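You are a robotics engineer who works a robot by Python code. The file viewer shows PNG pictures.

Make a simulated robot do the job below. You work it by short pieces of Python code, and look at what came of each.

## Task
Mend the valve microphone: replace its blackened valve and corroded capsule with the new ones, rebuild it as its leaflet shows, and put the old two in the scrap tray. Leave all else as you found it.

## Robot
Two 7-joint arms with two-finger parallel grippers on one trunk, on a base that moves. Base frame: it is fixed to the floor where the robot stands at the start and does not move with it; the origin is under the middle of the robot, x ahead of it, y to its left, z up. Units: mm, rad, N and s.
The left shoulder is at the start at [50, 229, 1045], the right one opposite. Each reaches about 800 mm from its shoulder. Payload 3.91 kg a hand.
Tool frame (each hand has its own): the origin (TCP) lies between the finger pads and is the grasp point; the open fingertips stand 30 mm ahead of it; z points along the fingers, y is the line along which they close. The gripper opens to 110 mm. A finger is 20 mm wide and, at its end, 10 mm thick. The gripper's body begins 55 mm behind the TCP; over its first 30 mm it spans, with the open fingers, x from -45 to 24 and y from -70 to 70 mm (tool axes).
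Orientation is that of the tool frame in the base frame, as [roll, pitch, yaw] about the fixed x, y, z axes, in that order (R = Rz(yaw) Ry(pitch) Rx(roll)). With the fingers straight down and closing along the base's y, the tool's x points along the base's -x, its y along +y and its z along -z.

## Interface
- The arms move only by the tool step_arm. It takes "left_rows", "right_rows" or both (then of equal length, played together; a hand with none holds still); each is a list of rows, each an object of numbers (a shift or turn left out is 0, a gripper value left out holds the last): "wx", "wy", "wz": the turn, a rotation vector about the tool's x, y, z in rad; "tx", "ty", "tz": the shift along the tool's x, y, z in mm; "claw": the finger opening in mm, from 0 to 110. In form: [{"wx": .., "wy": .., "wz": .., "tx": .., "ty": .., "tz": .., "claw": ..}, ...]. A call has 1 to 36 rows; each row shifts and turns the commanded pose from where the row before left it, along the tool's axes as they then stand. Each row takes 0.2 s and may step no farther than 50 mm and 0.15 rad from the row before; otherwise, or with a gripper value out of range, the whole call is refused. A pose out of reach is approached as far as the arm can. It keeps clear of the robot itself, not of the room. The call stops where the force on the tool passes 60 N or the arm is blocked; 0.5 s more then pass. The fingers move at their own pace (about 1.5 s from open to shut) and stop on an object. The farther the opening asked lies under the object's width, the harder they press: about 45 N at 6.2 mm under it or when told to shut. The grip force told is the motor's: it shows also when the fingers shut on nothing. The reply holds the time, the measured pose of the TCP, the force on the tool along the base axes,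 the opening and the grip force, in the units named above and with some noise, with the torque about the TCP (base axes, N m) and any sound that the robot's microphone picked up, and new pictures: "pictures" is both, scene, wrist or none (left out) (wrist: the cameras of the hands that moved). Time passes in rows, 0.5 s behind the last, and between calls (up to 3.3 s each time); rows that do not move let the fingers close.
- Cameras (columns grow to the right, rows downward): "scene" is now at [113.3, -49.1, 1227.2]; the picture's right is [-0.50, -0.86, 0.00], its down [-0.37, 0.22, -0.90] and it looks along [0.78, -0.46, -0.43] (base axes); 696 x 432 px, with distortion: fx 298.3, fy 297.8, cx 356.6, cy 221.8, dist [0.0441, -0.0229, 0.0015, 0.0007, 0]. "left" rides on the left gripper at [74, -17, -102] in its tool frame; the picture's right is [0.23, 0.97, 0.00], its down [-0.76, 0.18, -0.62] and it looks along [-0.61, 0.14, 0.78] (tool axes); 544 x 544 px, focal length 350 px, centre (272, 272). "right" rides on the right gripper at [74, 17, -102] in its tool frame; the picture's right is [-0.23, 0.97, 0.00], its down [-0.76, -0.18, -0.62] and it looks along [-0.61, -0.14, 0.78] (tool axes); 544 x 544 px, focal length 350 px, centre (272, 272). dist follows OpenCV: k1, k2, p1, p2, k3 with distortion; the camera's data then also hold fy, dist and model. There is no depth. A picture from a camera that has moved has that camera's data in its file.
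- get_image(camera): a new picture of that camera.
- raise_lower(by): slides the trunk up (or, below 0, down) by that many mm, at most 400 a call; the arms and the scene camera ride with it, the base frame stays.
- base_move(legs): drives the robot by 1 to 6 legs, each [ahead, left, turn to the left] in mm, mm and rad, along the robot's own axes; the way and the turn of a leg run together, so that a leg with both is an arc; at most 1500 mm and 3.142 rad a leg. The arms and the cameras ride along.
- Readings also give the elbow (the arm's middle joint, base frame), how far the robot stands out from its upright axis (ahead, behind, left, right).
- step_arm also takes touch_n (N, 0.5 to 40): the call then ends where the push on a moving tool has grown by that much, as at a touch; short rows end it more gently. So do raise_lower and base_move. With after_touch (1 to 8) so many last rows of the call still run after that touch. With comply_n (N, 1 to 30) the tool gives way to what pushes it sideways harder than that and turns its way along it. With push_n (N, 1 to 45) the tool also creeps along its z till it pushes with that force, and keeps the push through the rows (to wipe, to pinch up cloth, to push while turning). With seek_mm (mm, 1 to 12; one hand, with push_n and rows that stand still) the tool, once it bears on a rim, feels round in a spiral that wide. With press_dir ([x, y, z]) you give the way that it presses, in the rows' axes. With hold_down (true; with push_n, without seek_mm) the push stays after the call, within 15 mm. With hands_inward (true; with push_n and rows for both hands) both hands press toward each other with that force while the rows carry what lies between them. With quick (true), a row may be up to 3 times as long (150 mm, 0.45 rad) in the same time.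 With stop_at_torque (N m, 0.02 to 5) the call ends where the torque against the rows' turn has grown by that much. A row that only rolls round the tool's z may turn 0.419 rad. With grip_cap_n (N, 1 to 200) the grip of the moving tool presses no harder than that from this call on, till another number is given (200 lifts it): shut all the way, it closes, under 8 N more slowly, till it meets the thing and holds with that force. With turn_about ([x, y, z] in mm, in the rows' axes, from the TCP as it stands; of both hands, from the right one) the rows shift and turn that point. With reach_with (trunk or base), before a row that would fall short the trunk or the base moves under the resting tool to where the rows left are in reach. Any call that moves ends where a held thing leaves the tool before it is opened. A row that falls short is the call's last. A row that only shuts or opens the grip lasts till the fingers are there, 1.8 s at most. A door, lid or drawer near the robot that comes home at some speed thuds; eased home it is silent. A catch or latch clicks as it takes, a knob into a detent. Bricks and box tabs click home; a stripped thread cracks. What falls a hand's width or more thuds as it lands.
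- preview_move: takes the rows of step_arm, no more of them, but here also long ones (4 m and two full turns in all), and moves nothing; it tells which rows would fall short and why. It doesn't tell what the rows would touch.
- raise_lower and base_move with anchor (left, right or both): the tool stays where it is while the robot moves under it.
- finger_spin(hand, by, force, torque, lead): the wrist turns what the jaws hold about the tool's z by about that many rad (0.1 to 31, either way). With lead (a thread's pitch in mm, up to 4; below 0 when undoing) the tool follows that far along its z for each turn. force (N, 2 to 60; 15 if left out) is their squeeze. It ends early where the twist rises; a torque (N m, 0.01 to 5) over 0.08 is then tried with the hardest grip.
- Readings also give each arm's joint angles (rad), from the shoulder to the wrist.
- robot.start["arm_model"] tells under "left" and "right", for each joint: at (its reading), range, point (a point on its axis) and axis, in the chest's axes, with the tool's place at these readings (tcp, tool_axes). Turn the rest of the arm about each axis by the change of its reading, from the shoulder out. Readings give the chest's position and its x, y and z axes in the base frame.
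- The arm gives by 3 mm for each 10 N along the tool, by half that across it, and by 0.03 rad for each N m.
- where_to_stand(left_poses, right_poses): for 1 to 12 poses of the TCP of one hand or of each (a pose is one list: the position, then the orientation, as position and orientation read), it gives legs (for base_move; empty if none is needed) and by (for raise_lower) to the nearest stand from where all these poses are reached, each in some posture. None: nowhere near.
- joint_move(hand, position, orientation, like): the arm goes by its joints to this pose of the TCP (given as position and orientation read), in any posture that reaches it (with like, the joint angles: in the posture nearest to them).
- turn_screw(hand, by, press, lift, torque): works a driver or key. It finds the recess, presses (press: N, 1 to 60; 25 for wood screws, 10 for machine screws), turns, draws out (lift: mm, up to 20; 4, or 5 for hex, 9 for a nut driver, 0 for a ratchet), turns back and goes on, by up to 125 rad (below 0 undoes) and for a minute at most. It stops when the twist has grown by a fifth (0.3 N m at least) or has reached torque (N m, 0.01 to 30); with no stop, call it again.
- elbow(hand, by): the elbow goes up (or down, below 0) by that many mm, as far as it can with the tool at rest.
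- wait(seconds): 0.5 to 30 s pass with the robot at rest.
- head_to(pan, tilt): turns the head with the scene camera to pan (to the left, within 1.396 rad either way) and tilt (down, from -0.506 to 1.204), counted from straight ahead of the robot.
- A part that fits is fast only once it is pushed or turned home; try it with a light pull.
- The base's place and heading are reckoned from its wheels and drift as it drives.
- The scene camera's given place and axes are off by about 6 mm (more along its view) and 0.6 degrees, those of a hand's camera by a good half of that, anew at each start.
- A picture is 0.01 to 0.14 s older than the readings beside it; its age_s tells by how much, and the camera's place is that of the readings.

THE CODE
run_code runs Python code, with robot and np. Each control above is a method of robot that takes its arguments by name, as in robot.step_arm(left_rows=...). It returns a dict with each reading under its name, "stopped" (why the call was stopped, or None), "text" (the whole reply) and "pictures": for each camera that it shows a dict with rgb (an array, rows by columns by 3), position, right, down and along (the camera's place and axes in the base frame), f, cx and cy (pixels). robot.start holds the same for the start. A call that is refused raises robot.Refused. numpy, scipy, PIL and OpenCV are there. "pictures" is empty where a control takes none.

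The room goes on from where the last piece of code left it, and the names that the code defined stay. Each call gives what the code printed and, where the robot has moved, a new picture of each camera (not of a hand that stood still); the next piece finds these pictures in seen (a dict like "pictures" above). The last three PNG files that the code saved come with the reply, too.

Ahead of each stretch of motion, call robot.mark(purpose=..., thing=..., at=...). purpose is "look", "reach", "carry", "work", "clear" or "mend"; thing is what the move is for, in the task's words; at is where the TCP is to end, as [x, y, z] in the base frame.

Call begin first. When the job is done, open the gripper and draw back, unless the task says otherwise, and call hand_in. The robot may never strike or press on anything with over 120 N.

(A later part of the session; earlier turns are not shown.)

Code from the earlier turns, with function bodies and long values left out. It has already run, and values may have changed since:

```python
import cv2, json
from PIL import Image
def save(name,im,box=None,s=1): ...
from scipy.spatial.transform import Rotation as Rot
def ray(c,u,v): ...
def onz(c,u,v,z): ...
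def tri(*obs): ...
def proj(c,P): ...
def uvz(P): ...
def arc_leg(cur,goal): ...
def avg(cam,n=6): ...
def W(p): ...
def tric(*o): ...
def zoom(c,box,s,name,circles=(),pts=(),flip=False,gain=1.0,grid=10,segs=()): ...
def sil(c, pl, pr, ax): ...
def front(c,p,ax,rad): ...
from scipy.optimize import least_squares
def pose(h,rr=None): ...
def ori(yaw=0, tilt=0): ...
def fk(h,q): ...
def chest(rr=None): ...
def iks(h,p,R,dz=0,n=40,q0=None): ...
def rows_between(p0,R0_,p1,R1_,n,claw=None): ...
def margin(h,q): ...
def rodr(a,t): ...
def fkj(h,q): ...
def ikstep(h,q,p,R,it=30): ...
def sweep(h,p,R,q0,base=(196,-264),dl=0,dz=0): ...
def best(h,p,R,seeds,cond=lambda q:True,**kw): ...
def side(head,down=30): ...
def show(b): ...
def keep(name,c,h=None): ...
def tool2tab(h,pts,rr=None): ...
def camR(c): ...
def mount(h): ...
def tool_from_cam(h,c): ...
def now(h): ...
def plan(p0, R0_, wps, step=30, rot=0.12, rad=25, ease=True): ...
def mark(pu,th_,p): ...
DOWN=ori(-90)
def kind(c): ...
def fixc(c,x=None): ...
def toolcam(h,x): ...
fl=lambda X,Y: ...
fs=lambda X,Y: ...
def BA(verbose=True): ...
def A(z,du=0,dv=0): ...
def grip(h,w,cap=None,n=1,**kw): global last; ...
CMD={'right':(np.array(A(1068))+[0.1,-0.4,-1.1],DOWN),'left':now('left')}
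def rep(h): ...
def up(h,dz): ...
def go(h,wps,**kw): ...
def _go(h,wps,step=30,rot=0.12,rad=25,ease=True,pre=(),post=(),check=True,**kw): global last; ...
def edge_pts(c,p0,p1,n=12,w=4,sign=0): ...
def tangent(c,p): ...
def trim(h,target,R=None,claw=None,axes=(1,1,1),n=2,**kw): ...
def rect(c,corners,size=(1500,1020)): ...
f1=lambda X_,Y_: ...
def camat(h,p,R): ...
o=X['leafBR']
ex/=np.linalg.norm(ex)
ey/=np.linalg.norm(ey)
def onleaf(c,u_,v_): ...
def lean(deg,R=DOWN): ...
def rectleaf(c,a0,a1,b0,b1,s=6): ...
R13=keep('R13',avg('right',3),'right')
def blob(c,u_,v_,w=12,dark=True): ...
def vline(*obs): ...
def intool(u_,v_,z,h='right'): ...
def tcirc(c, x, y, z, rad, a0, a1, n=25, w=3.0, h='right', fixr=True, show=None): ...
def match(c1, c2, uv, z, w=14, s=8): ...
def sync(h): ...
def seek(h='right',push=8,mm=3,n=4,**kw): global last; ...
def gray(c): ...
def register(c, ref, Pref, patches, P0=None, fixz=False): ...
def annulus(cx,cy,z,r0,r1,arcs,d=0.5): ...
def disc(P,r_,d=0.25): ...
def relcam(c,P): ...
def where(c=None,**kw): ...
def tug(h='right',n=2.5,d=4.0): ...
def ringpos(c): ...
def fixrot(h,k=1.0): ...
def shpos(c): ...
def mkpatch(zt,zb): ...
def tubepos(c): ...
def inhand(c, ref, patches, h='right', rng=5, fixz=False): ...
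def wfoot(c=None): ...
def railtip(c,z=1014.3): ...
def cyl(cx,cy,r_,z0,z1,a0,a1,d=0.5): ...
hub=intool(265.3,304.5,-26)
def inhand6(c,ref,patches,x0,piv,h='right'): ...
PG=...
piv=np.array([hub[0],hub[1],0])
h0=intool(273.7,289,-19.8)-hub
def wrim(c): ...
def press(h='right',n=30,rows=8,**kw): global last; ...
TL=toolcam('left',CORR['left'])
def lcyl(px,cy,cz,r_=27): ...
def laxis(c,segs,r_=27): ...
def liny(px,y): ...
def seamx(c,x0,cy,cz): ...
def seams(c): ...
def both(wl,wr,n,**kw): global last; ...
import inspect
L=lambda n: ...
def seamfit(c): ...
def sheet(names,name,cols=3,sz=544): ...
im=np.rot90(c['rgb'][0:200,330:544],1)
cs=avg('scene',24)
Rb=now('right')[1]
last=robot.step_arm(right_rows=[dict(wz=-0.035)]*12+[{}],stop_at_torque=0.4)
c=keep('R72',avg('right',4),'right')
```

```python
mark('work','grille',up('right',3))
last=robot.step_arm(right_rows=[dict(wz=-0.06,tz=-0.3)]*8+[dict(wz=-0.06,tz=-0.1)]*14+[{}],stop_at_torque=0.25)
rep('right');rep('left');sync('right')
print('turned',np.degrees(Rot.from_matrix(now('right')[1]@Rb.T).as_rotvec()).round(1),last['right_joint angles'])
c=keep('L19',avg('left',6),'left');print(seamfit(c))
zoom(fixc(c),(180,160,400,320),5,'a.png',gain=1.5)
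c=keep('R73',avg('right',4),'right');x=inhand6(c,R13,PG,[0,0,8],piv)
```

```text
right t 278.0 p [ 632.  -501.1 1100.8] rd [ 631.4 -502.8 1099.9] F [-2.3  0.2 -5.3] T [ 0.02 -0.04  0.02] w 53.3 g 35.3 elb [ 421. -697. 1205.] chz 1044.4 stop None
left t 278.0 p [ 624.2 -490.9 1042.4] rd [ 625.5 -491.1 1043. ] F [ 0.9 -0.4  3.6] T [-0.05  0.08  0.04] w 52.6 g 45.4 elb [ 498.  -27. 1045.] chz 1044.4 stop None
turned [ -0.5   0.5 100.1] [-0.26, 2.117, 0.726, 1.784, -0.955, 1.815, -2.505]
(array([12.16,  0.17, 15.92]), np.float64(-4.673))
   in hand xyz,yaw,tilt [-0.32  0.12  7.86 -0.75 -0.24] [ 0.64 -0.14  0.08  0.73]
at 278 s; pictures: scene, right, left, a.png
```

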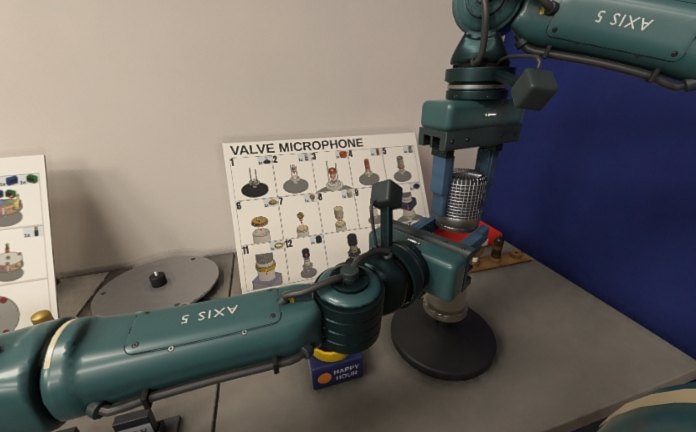

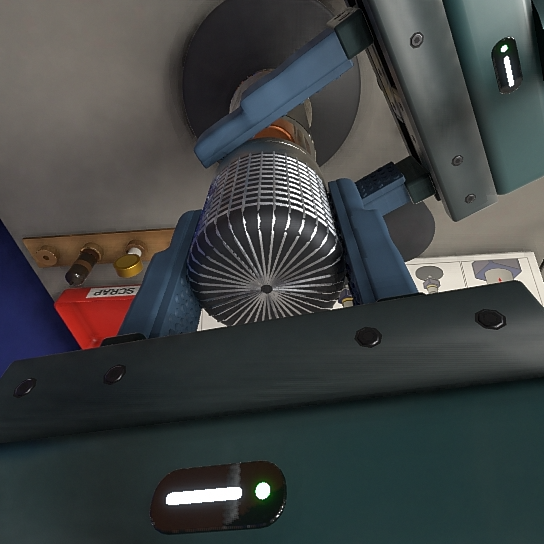

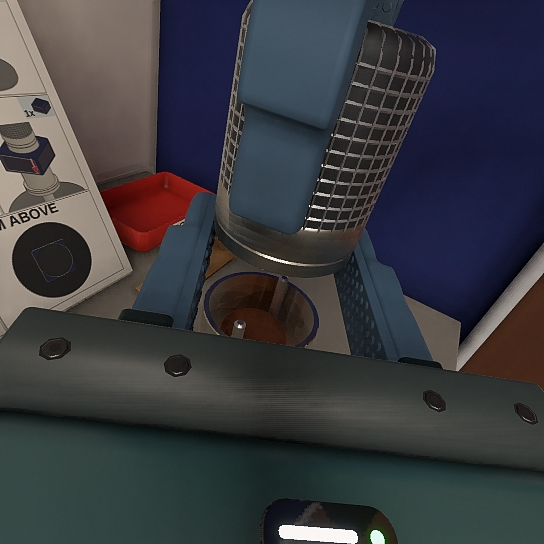

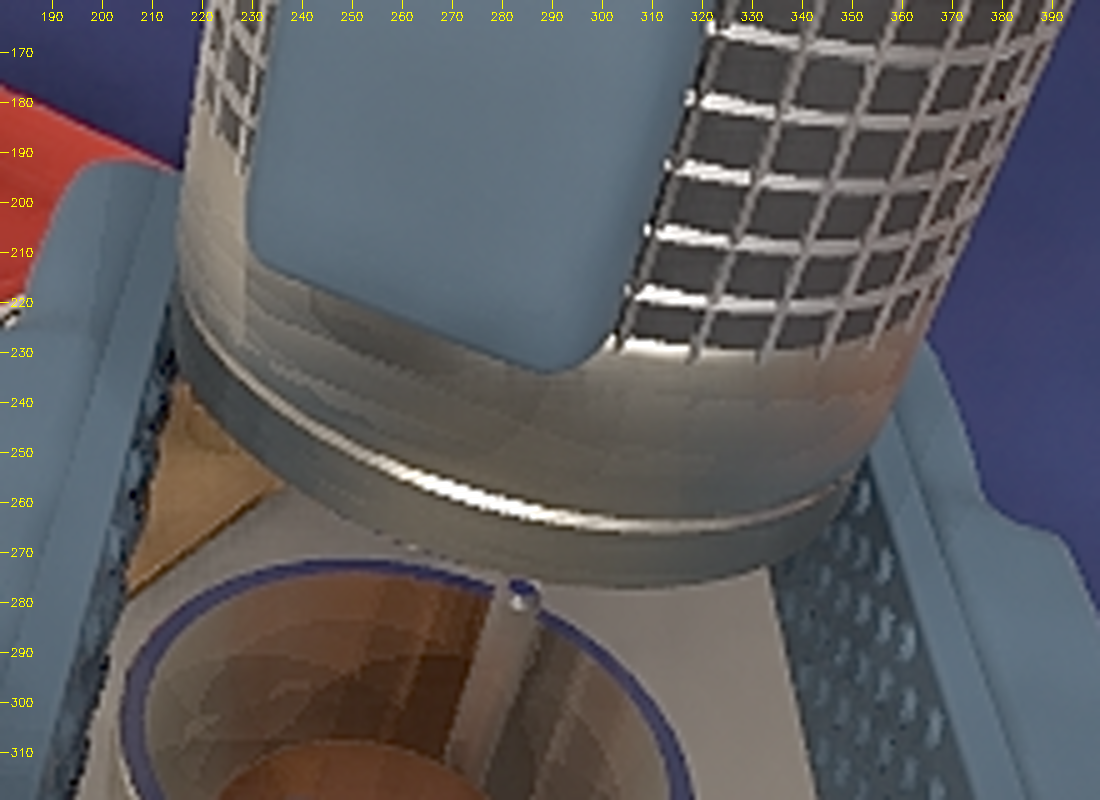

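```python
def prof(c,a0,a1,xs,cy=0.17,cz=15.9,r_=27):
    g_=gray(c).astype(np.float32);a_=np.radians(np.linspace(a0,a1,60));out=[]
    for x_ in xs:
        q=proj(TL,np.stack([np.full_like(a_,x_),cy+r_*np.sin(a_),cz-r_*np.cos(a_)],1)).astype(np.float32)
        out.append(cv2.remap(g_,q[None,:,0],q[None,:,1],cv2.INTER_CUBIC).mean())
    return np.array(out)
xs=np.arange(2,50,0.02)
from scipy.signal import find_peaks
for n in('L15','L16','L17','L18','L19'):
    p_=prof(L(n),18,42,xs);pk,_=find_peaks(p_,prominence=15)
    d_=np.gradient(cv2.GaussianBlur(p_[None],(0,0),5)[0]);m=(xs>4)&(xs<9)
    print(n,xs[pk].round(2),'bottom',xs[m][np.abs(d_[m]).argmax()].round(2))
```

```text
L15 [11.24 24.36 27.66 31.9  35.88 39.98 43.98 48.02] bottom 6.2
L16 [11.58 24.84 28.06 32.2  36.16 40.28 44.34 48.28] bottom 6.42
L17 [11.92 25.26 28.78 32.54 36.82 40.66 44.82 48.88] bottom 6.72
L18 [11.96 25.3  28.78 32.9  36.8  40.94 44.88 48.82] bottom 6.72
L19 [12.14 25.64 29.14 32.9  37.16 41.24 45.2  49.08] bottom 6.8
at 278 s; pictures: none, as the robot has not moved
```

```python
mark('work','grille',up('right',3))
last=robot.finger_spin(hand='right',by=-19,force=15,lead=-1.1)
rep('right');rep('left');sync('right')
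print('turned',np.degrees(Rot.from_matrix(now('right')[1]@Rb.T).as_rotvec()).round(1),last['right_joint angles'])
c=keep('L20',avg('left',6),'left')
zoom(fixc(c),(180,160,400,320),5,'a.png',gain=1.5)
c=keep('R74',avg('right',4),'right')
```

```text
right t 347.6 p [ 632.  -501.7 1106.6] rd [ 630.9 -503.  1106.5] F [ 0.4 -0.9  0. ] T [ 0.01 -0.   -0.03] w 68.8 g 0.1 elb [ 421. -700. 1209.] chz 1044.4 stop None
   > fingers rolled: -15.882
   > strokes: 6
left t 347.6 p [ 624.5 -491.4 1042.8] rd [ 625.8 -491.6 1043.3] F [-0.1  0.2 -2. ] T [0.04 0.01 0.01] w 52.6 g 45.7 elb [ 499.  -27. 1045.] chz 1044.4 stop None
   > fingers rolled: -15.882
   > strokes: 6
turned [ -1.   -0.1 110.7] [-0.257, 2.114, 0.738, 1.777, -0.955, 1.824, -2.691]
at 348 s; pictures: scene, right, a.png
```

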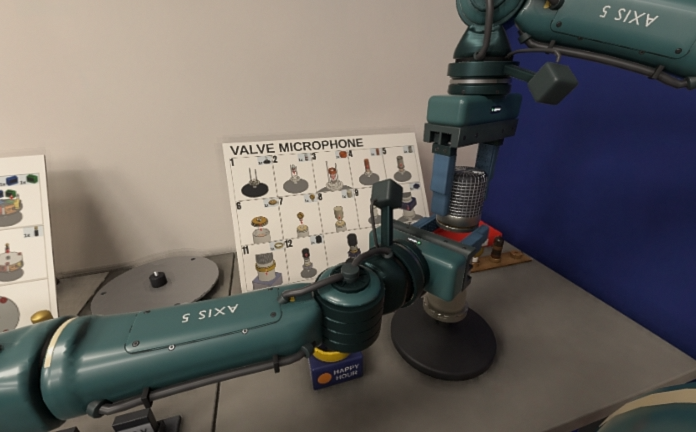

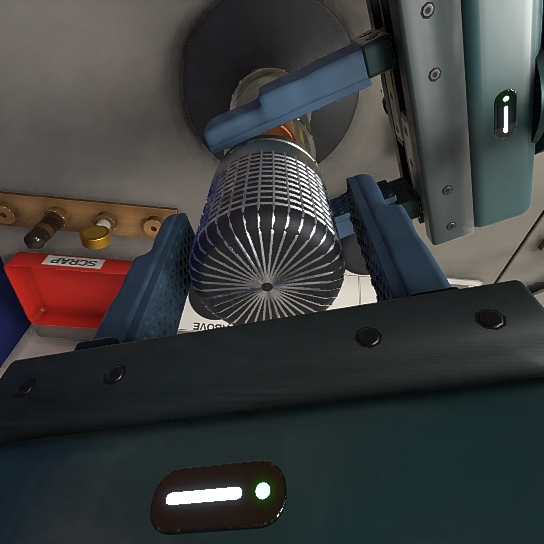

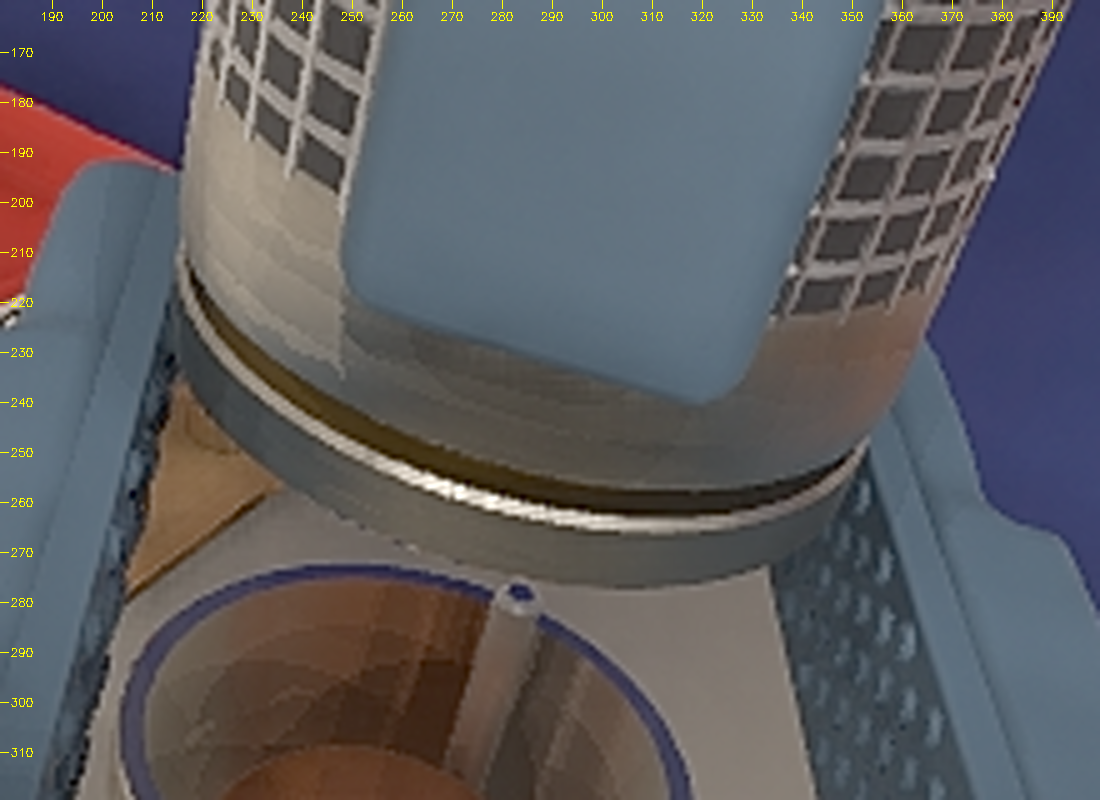

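```python
for n in('L17','L19','L20'):
    p_=prof(L(n),32,48,xs);pk,_=find_peaks(p_,prominence=12)
    print(n,xs[pk].round(2))
    p_=prof(L(n),-55,-38,xs);pk,_=find_peaks(p_,prominence=12)
    print(n,xs[pk].round(2))
p_=prof(L('L20'),-20,30,xs);m=(xs>5)&(xs<18);print(np.c_[xs[m],p_[m]][::12].round(1).T)
print(last['text'])
```

```text
L17 [11.8  24.94 28.36 32.52 36.66 40.62 44.68 48.84]
L17 [11.94 18.5  24.08 28.4  32.78 36.54 40.6  44.58 48.6 ]
L19 [12.02 25.46 28.84 32.82 36.7  41.18 44.64 49.16]
L19 [12.06 17.44 44.5 ]
L20 [12.58 28.08 31.32 35.38 39.32 43.48 47.18]
L20 [12.42 17.72 23.84 31.02 33.78 35.02 39.64 43.62 47.38]
[[  5.    5.2   5.5   5.7   6.    6.2   6.4   6.7   6.9   7.2   7.4   7.6   7.9   8.1   8.4   8.6   8.8   9.1   9.3   9.6   9.8  10.   10.3  10.5  10.8  11.
   11.2  11.5  11.7  12.   12.2  12.4  12.7  12.9  13.2  13.4  13.6  13.9  14.1  14.4  14.6  14.8  15.1  15.3  15.6  15.8  16.   16.3  16.5  16.8  17.   17.2
   17.5  17.7  18. ]
 [ 60.8  62.1  67.6  72.3  72.   74.2  78.1  72.4  57.1  46.6  46.7  49.7  50.6  50.6  50.3  50.1  50.4  50.6  50.6  50.5  50.4  50.5  50.4  49.8  49.4  46.6
   36.5  40.   97.3 159.3 171.6 172.7 147.2  70.3  12.8   6.9  16.   20.1  20.4  19.8  17.6  16.7  29.6  49.   52.4  46.1  44.7  45.1  44.9  44.1  43.5  43.2
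   42.9  42.6  42. ]]
time_s: 347.6
left_position: [723.7, -330.9, 1043.3]
left_orientation: [-0.095, -1.549, 2.425]
left_wrist_force: [-0.2, 0.2, -2.0]
left_mean force: [-0.15, -0.2, -1.95]
left_wrist_torque: [0.04, 0.02, 0.01]
left_gripper_width: 52.6
left_gripper_force: 45.7
left_joint angles: [1.576, -0.213, -1.595, 1.564, -0.091, -0.485, -1.477]
left_elbow: [491.6, 90.9, 1045.4]
right_position: [731.4, -340.8, 1106.5]
right_orientation: [-3.14, 0.012, -2.549]
right_wrist_force: [0.6, -0.8, 0.0]
right_mean force: [0.02, 0.03, -0.24]
right_wrist_torque: [0.01, 0.0, -0.03]
right_gripper_width: 68.8
right_gripper_force: 0.1
right_joint angles: [-0.257, 2.114, 0.738, 1.777, -0.955, 1.824, -2.691]
right_elbow: [573.6, -581.6, 1208.6]
trunk travel left (down, up): [-265.0, 238.0]
robot x, y, heading: [248.5, -202.1, 0.48]
stands out: [407.0, 295.0, 295.0, 560.0]
chest position: [250.5, -200.0, 1044.4]
chest axes: [[0.8858, 0.464, -0.0001], [-0.464, 0.8858, 0.0001], [0.0001, 0.0, 1.0]]
head pan, tilt: [-0.529, 0.445]
fingers rolled: -15.882
strokes: 6
at 348 s; pictures: none, as the robot has not moved
```

```python
mark('work','grille',up('right',2))
last=robot.finger_spin(hand='right',by=-15,force=15,lead=-1.0)
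rep('right');rep('left');sync('right')
print('turned',np.degrees(Rot.from_matrix(now('right')[1]@Rb.T).as_rotvec()).round(1),last['right_joint angles'])
c=keep('L21',avg('left',6),'left')
zoom(fixc(c),(180,160,400,320),5,'a.png',gain=1.5)
c=keep('R75',avg('right',4),'right')
```

```text
right t 413.4 p [ 630.4 -502.4 1108.6] rd [ 632.2 -503.3 1108.1] F [0.8 0.6 0.3] T [-0.04 -0.   -0.02] w 68.8 g 0.1 elb [ 381. -666. 1262.] chz 1044.1 stop None
   > fingers rolled: -9.18
   > strokes: 7
left t 413.4 p [ 626.1 -491.4 1041.7] rd [ 625.8 -491.5 1043.3] F [ 0.5 -0.6 -2.8] T [ 0.02  0.04 -0.02] w 52.2 g 44.5 elb [ 499.  -27. 1045.] chz 1044.1 stop None
   > fingers rolled: -9.18
   > strokes: 7
turned [   1.5    0.4 -143.2] [-0.031, 2.339, 0.333, 1.766, -0.759, 1.623, 1.553]
at 413 s; pictures: scene, right, a.png
```

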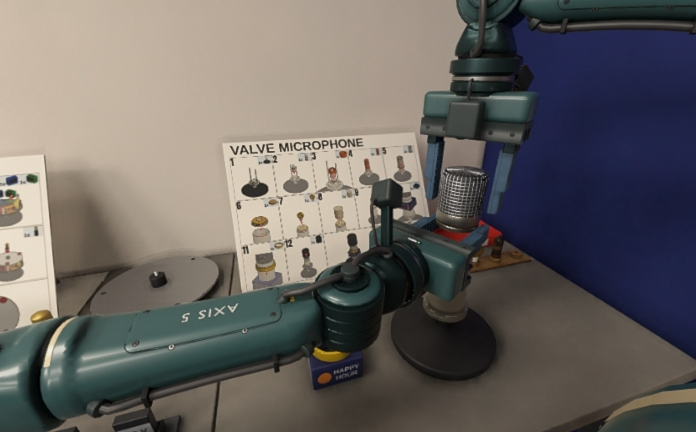

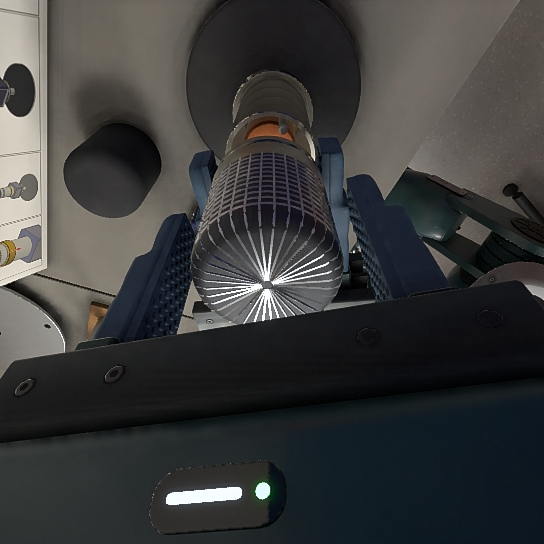

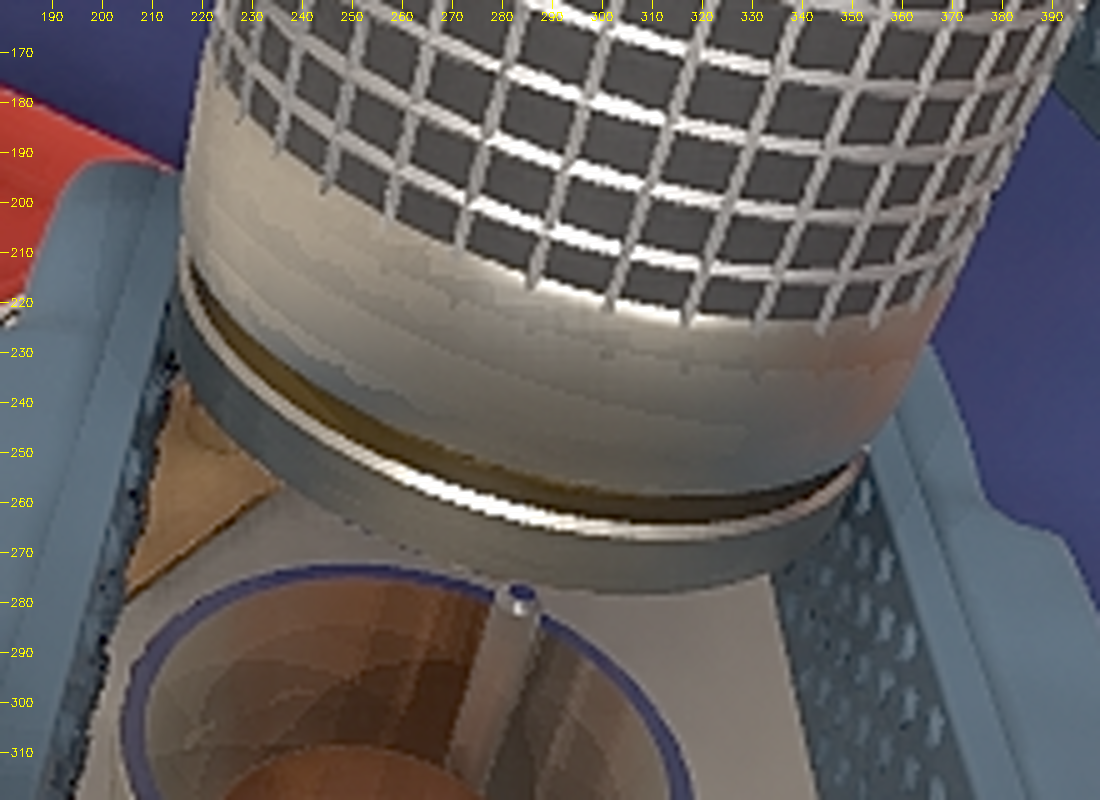

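```python
for n in('L20','L21'):
    p_=prof(L(n),32,48,xs);pk,_=find_peaks(p_,prominence=12);print(n,xs[pk].round(2))
mark('work','grille',up('right',6))
grip('right',44,cap=25,n=1)
p_=CMD['right'][0].copy()
go('right',[(p_+[0,0,7],DOWN)],step=30,rot=0.15,ease=False,touch_n=7,check=True)
rep('left');print(last['right_joint angles'])
c=keep('L22',avg('left',6),'left')
zoom(fixc(c),(180,160,400,320),5,'a.png',gain=1.5)
c=keep('R76',avg('right',4),'right')
```

```text
L20 [12.58 28.08 31.32 35.38 39.32 43.48 47.18]
L21 [11.66 27.36 30.94 34.96 39.06 42.96 47.08]
right t 414.7 p [ 630.6 -502.4 1108.6] rd [ 632.4 -503.3 1108. ] F [ 1.1 -0.3  0.3] T [ 0.01 -0.05 -0.01] w 53.6 g 21.8 elb [ 376. -669. 1262.] chz 1044.1 stop None
right t 418.7 p [ 630.9 -504.  1115.7] rd [ 629.7 -504.1 1115. ] F [ 0.6  0.4 -2.5] T [-0.03 -0.02 -0.24] w 53.3 g 24.2 elb [ 418. -695. 1211.] chz 1044.2 stop None
   err [-0.4 -1.1  0.4] [-0.   -0.26 -0.45]
left t 418.7 p [ 625.4 -491.2 1043.1] rd [ 625.7 -492.  1043.6] F [-0.4  0.6  0.2] T [0.02 0.05 0.26] w 52.2 g 44.4 elb [ 500.  -28. 1047.] chz 1044.2 stop None
[-0.25, 2.131, 0.738, 1.745, -0.939, 1.847, -0.773]
at 419 s; pictures: scene, right, a.png
```

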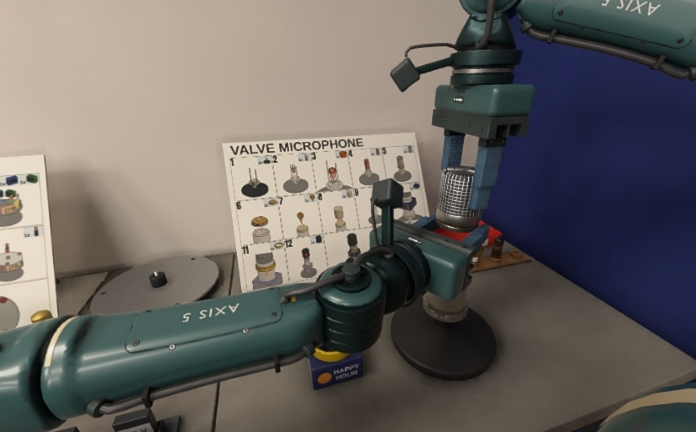

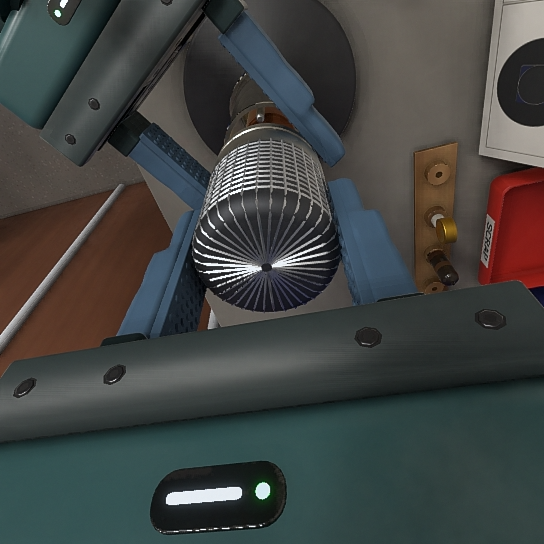

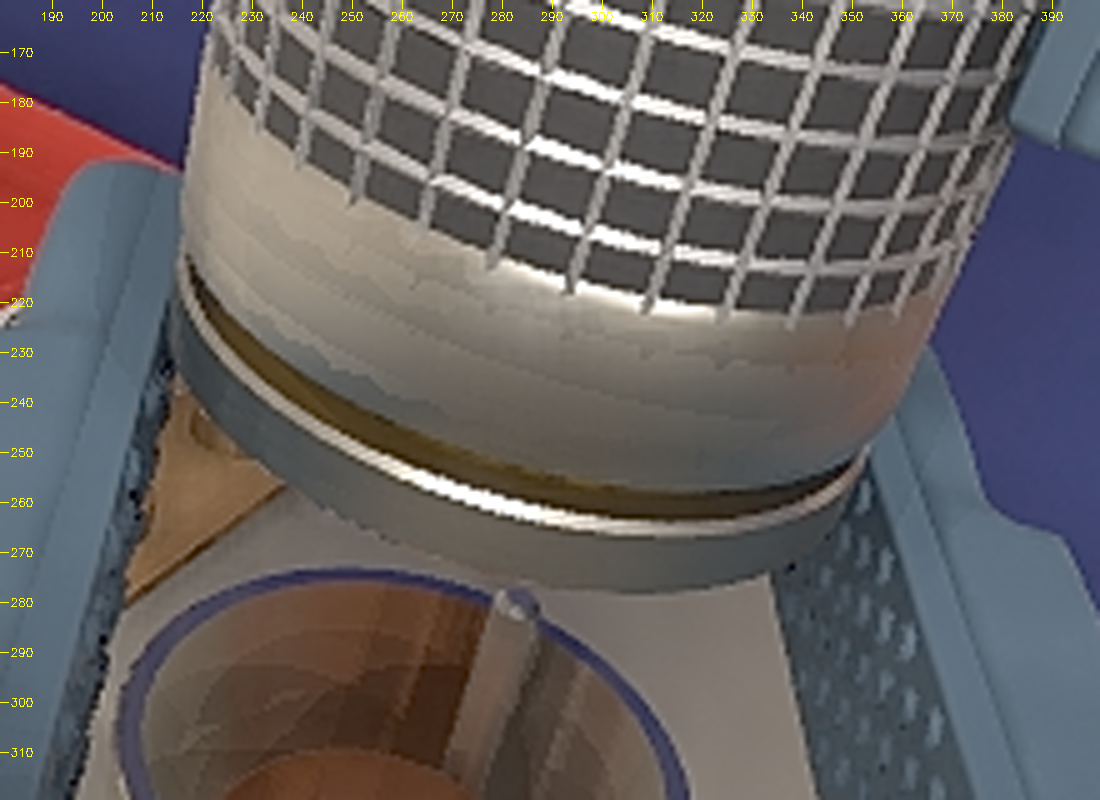

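```python
def unwrap(c,cy=0.17,cz=15.9,r_=27,x0=2,x1=36,s=14):
    a_=np.radians(np.arange(-70,70,0.15));x_=np.arange(x1,x0,-1/s);AA,XX=np.meshgrid(a_,x_)
    q=proj(TL,np.stack([XX,cy+r_*np.sin(AA),cz-r_*np.cos(AA)],-1).reshape(-1,3)).reshape(*AA.shape,2).astype(np.float32)
    return (255*(cv2.remap(c['rgb'],q[...,0],q[...,1],cv2.INTER_CUBIC)/255)**(1/1.5)).astype(np.uint8)
ims=[unwrap(L(n),x0=3,x1=32,s=12) for n in('L17','L20','L21','L22')]
for im in ims:
    for x_ in range(4,32,4): cv2.line(im,(0,int((32-x_)*12)),(20,int((32-x_)*12)),(255,255,0),1);cv2.putText(im,str(x_),(22,int((32-x_)*12)+4),0,0.4,(255,255,0),1)
Image.fromarray(np.vstack(ims)).save('a.png')
x=inhand6(L('R76'),R13,PG,[0,0,18],piv)
zoom(fixc(L('R76')),(180,80,380,220),6,'b.png',gain=1.5)
zoom(fixc(L('R75')),(180,80,380,220),6,'c.png',gain=1.5)
```

```text
in hand xyz,yaw,tilt [-2.78 -0.93 24.3   7.21  2.09] [0.98 0.76 0.62 0.95]
at 419 s; pictures: a.png, b.png, c.png
```

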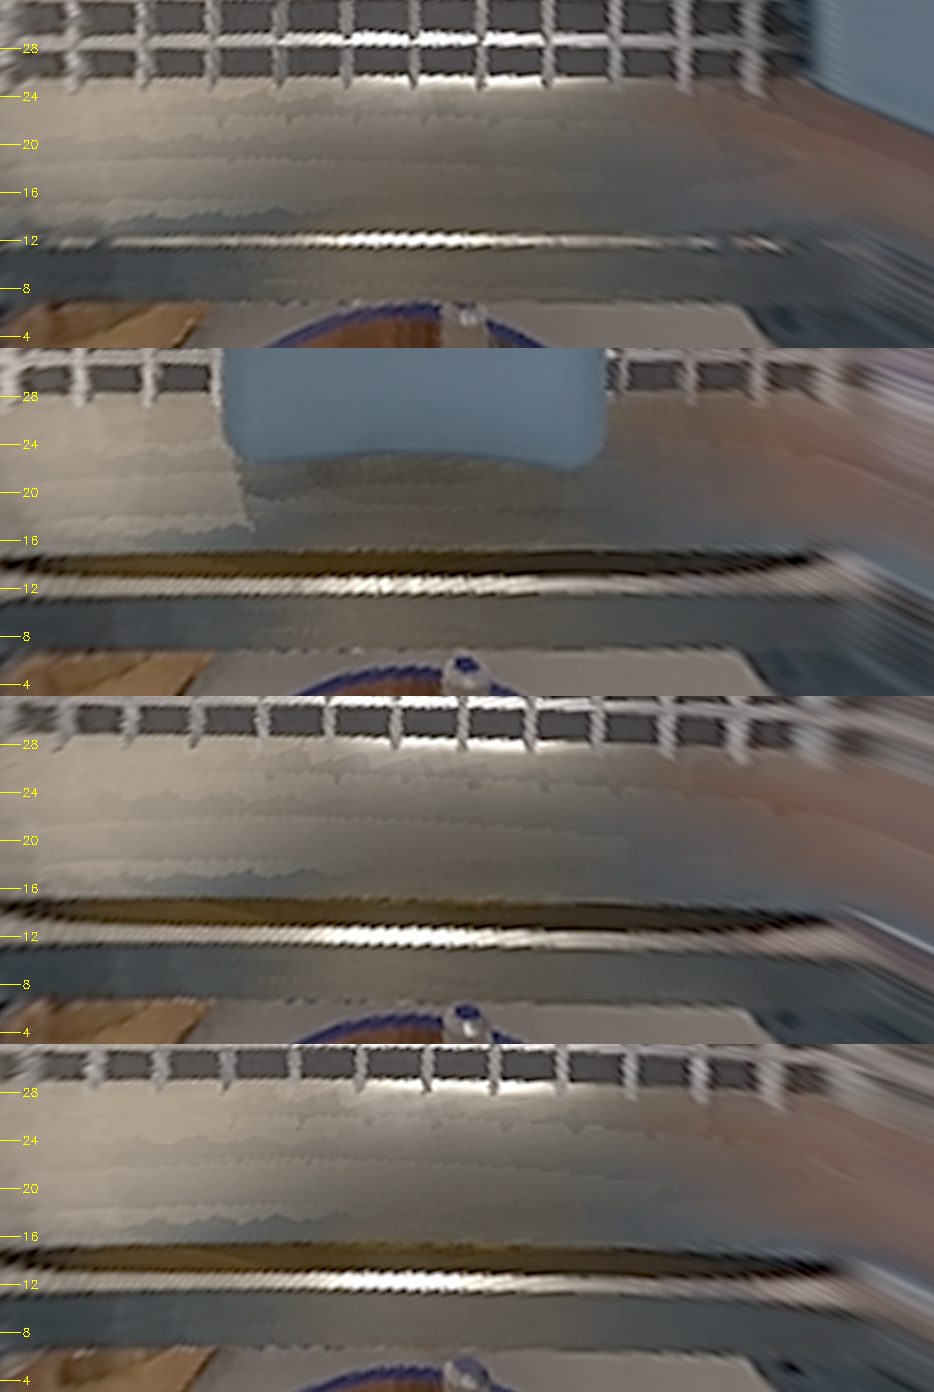

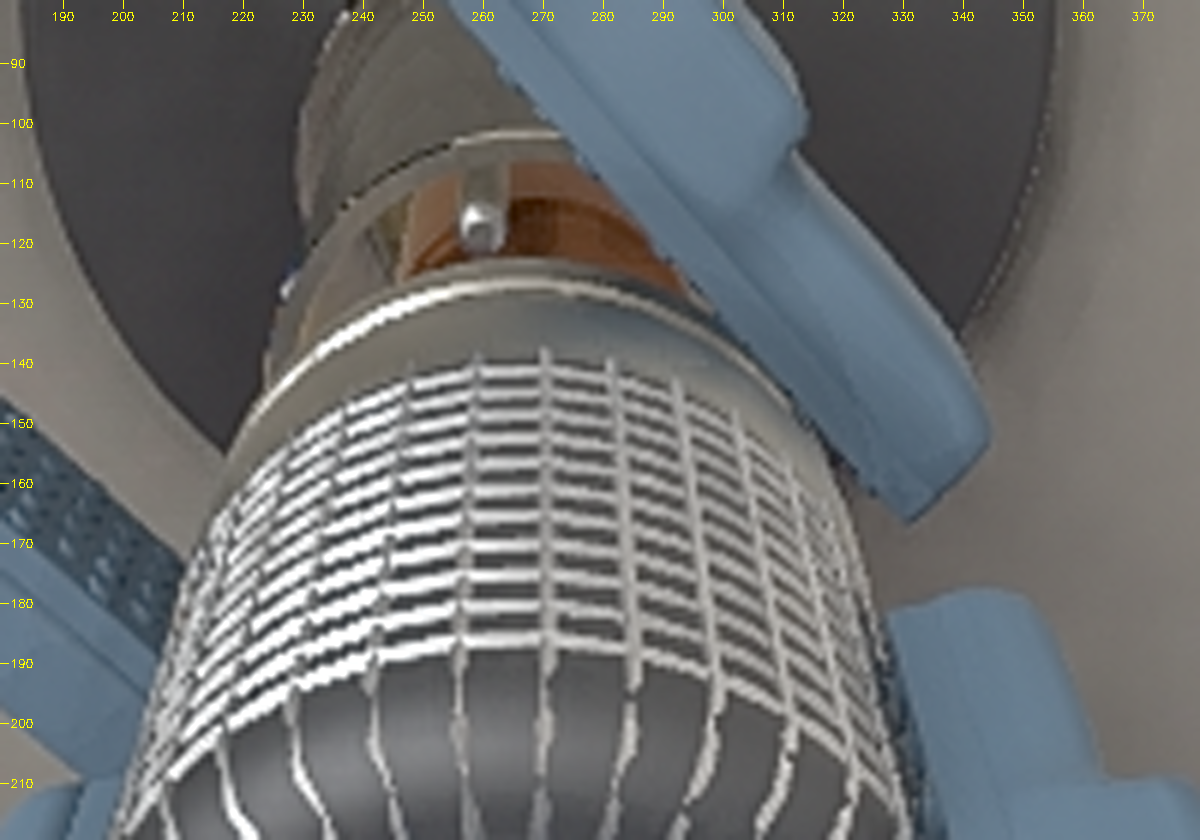

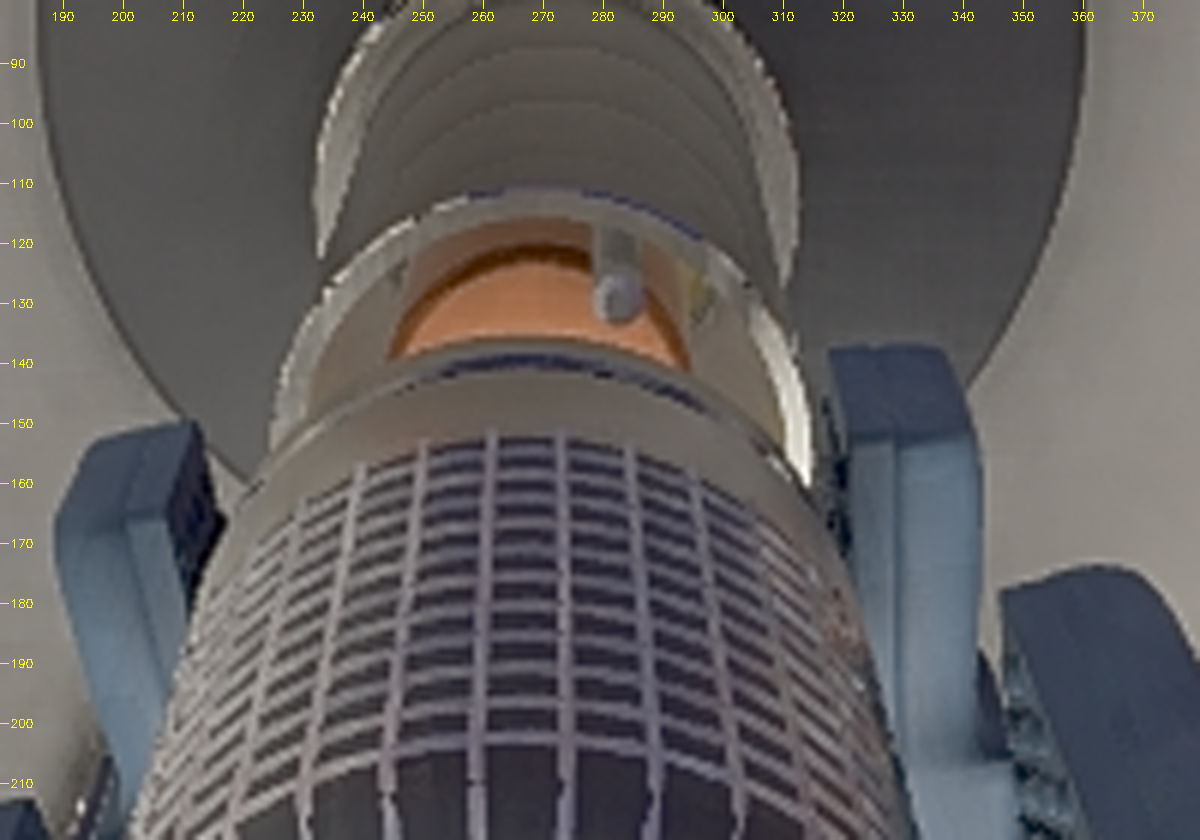

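```python
mark('work','grille',up('right',12))
last=robot.step_arm(right_rows=[dict(wz=0.012,claw=40.0),dict(wz=0.012),{}],grip_cap_n=45);rep('right')
CMD['right']=(CMD['right'][0],CMD['right'][1]@Rot.from_rotvec([0,0,0.024]).as_matrix())
go('right',[(up('right',12),)],step=0.9,ease=False,touch_n=12,check=False)
rep('left')
c=keep('L23',avg('left',6),'left')
zoom(fixc(c),(180,160,400,320),5,'a.png',gain=1.5)
c=keep('R77',avg('right',4),'right')
```

```text
right t 419.6 p [ 631.  -504.1 1113.8] rd [ 629.6 -504.1 1114.5] F [-0.4 -0.  -0.5] T [0.03 0.   0.05] w 52.8 g 43.4 elb [ 418. -699. 1213.] chz 1044.2 stop None
right t 422.9 p [ 630.5 -504.7 1129.6] rd [ 630.1 -504.8 1128.4] F [ 0.3  0.4 -0.9] T [-0.01  0.01  0.  ] w 52.8 g 43.4 elb [ 411. -690. 1226.] chz 1043.9 stop None
   err [-0.8 -1.8  2.2] [-0.02 -0.44 -0.05]
left t 422.9 p [ 624.7 -491.8 1043.4] rd [ 625.5 -491.2 1042.5] F [ 0.   0.2 -1.1] T [0.01 0.01 0.01] w 52.2 g 44.4 elb [ 500.  -28. 1046.] chz 1043.9 stop None
at 423 s; pictures: scene, right, a.png
```

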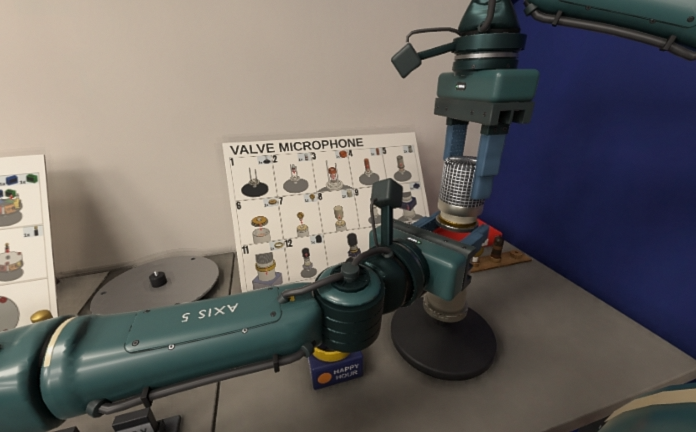

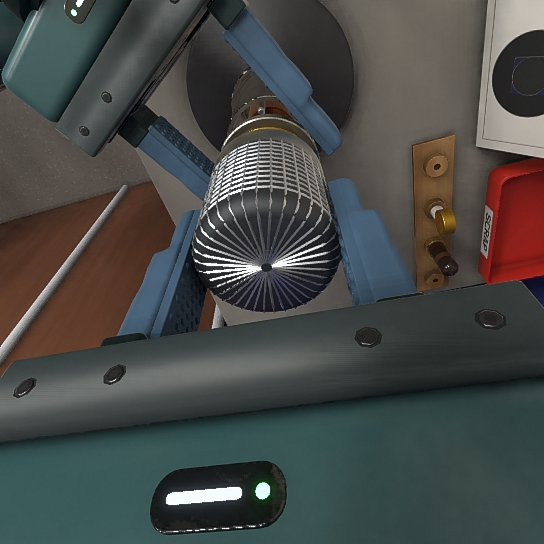

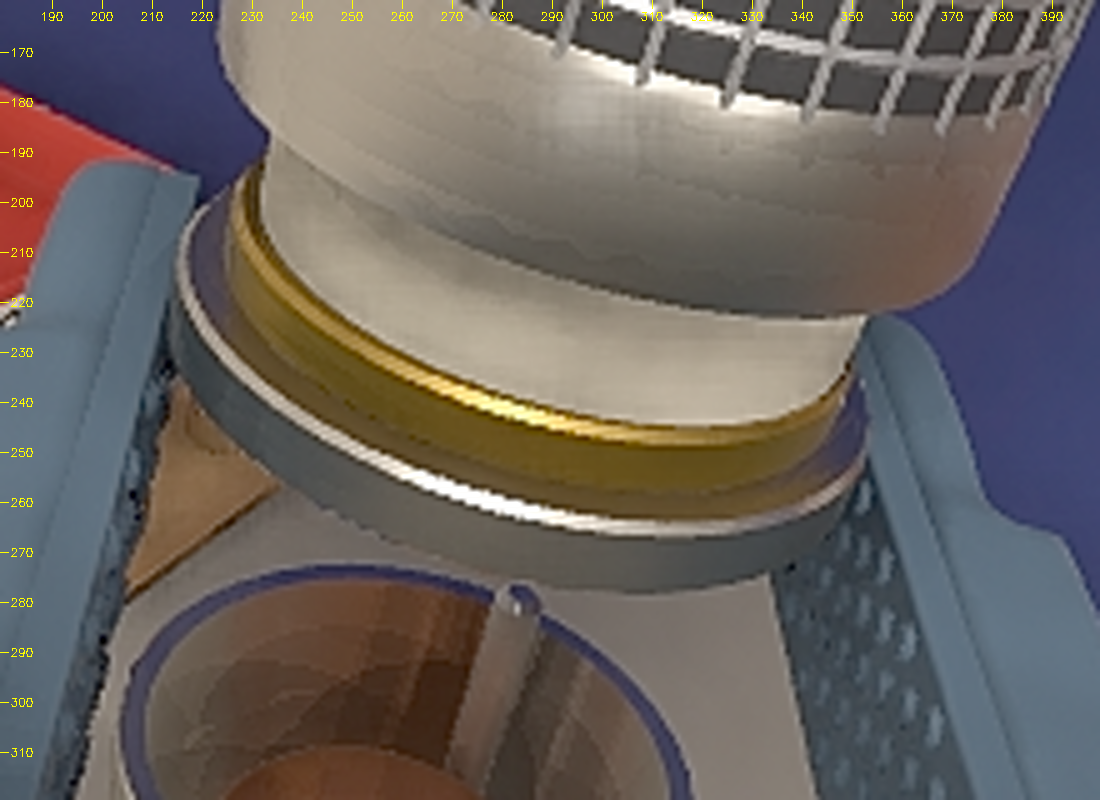

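```python
def ridge(c,a,b,n=10,w=2.5,mode='max'):
    g_=cv2.GaussianBlur(gray(c).astype(np.float32),(0,0),0.5);return g_
def fitcirc(cam,px,rad,x0,axis='x',fix=()):
    # circle of given radius through pixel rays; x0 = centre(3), tilt a, tilt b (deg)
    rays=[ray(cam,*p) for p in px]
    def res(x):
        n=np.array([1,np.radians(x[3]),np.radians(x[4])]) if axis=='x' else np.array([np.radians(x[3]),np.radians(x[4]),1]);n=n/np.linalg.norm(n)
        o_=[np.linalg.norm(p+d*((x[:3]-p)@n)/(d@n)-x[:3])-rad for p,d in rays]
        return o_+[10*(x[i]-x0[i]) for i in fix]
    r_=least_squares(res,np.array(x0,float),loss='soft_l1',f_scale=0.1);return r_.x.round(2),np.abs(r_.fun).mean().round(3)
c=L('L23')
zoom(fixc(c),(200,170,290,270),12,'a.png',gain=1.5)
zoom(fixc(c),(280,190,380,290),12,'b.png',gain=1.5)
zoom(fixc(L('R77')),(190,90,350,200),8,'c.png',gain=1.5)
```

```text
at 423 s; pictures: a.png, b.png, c.png
```

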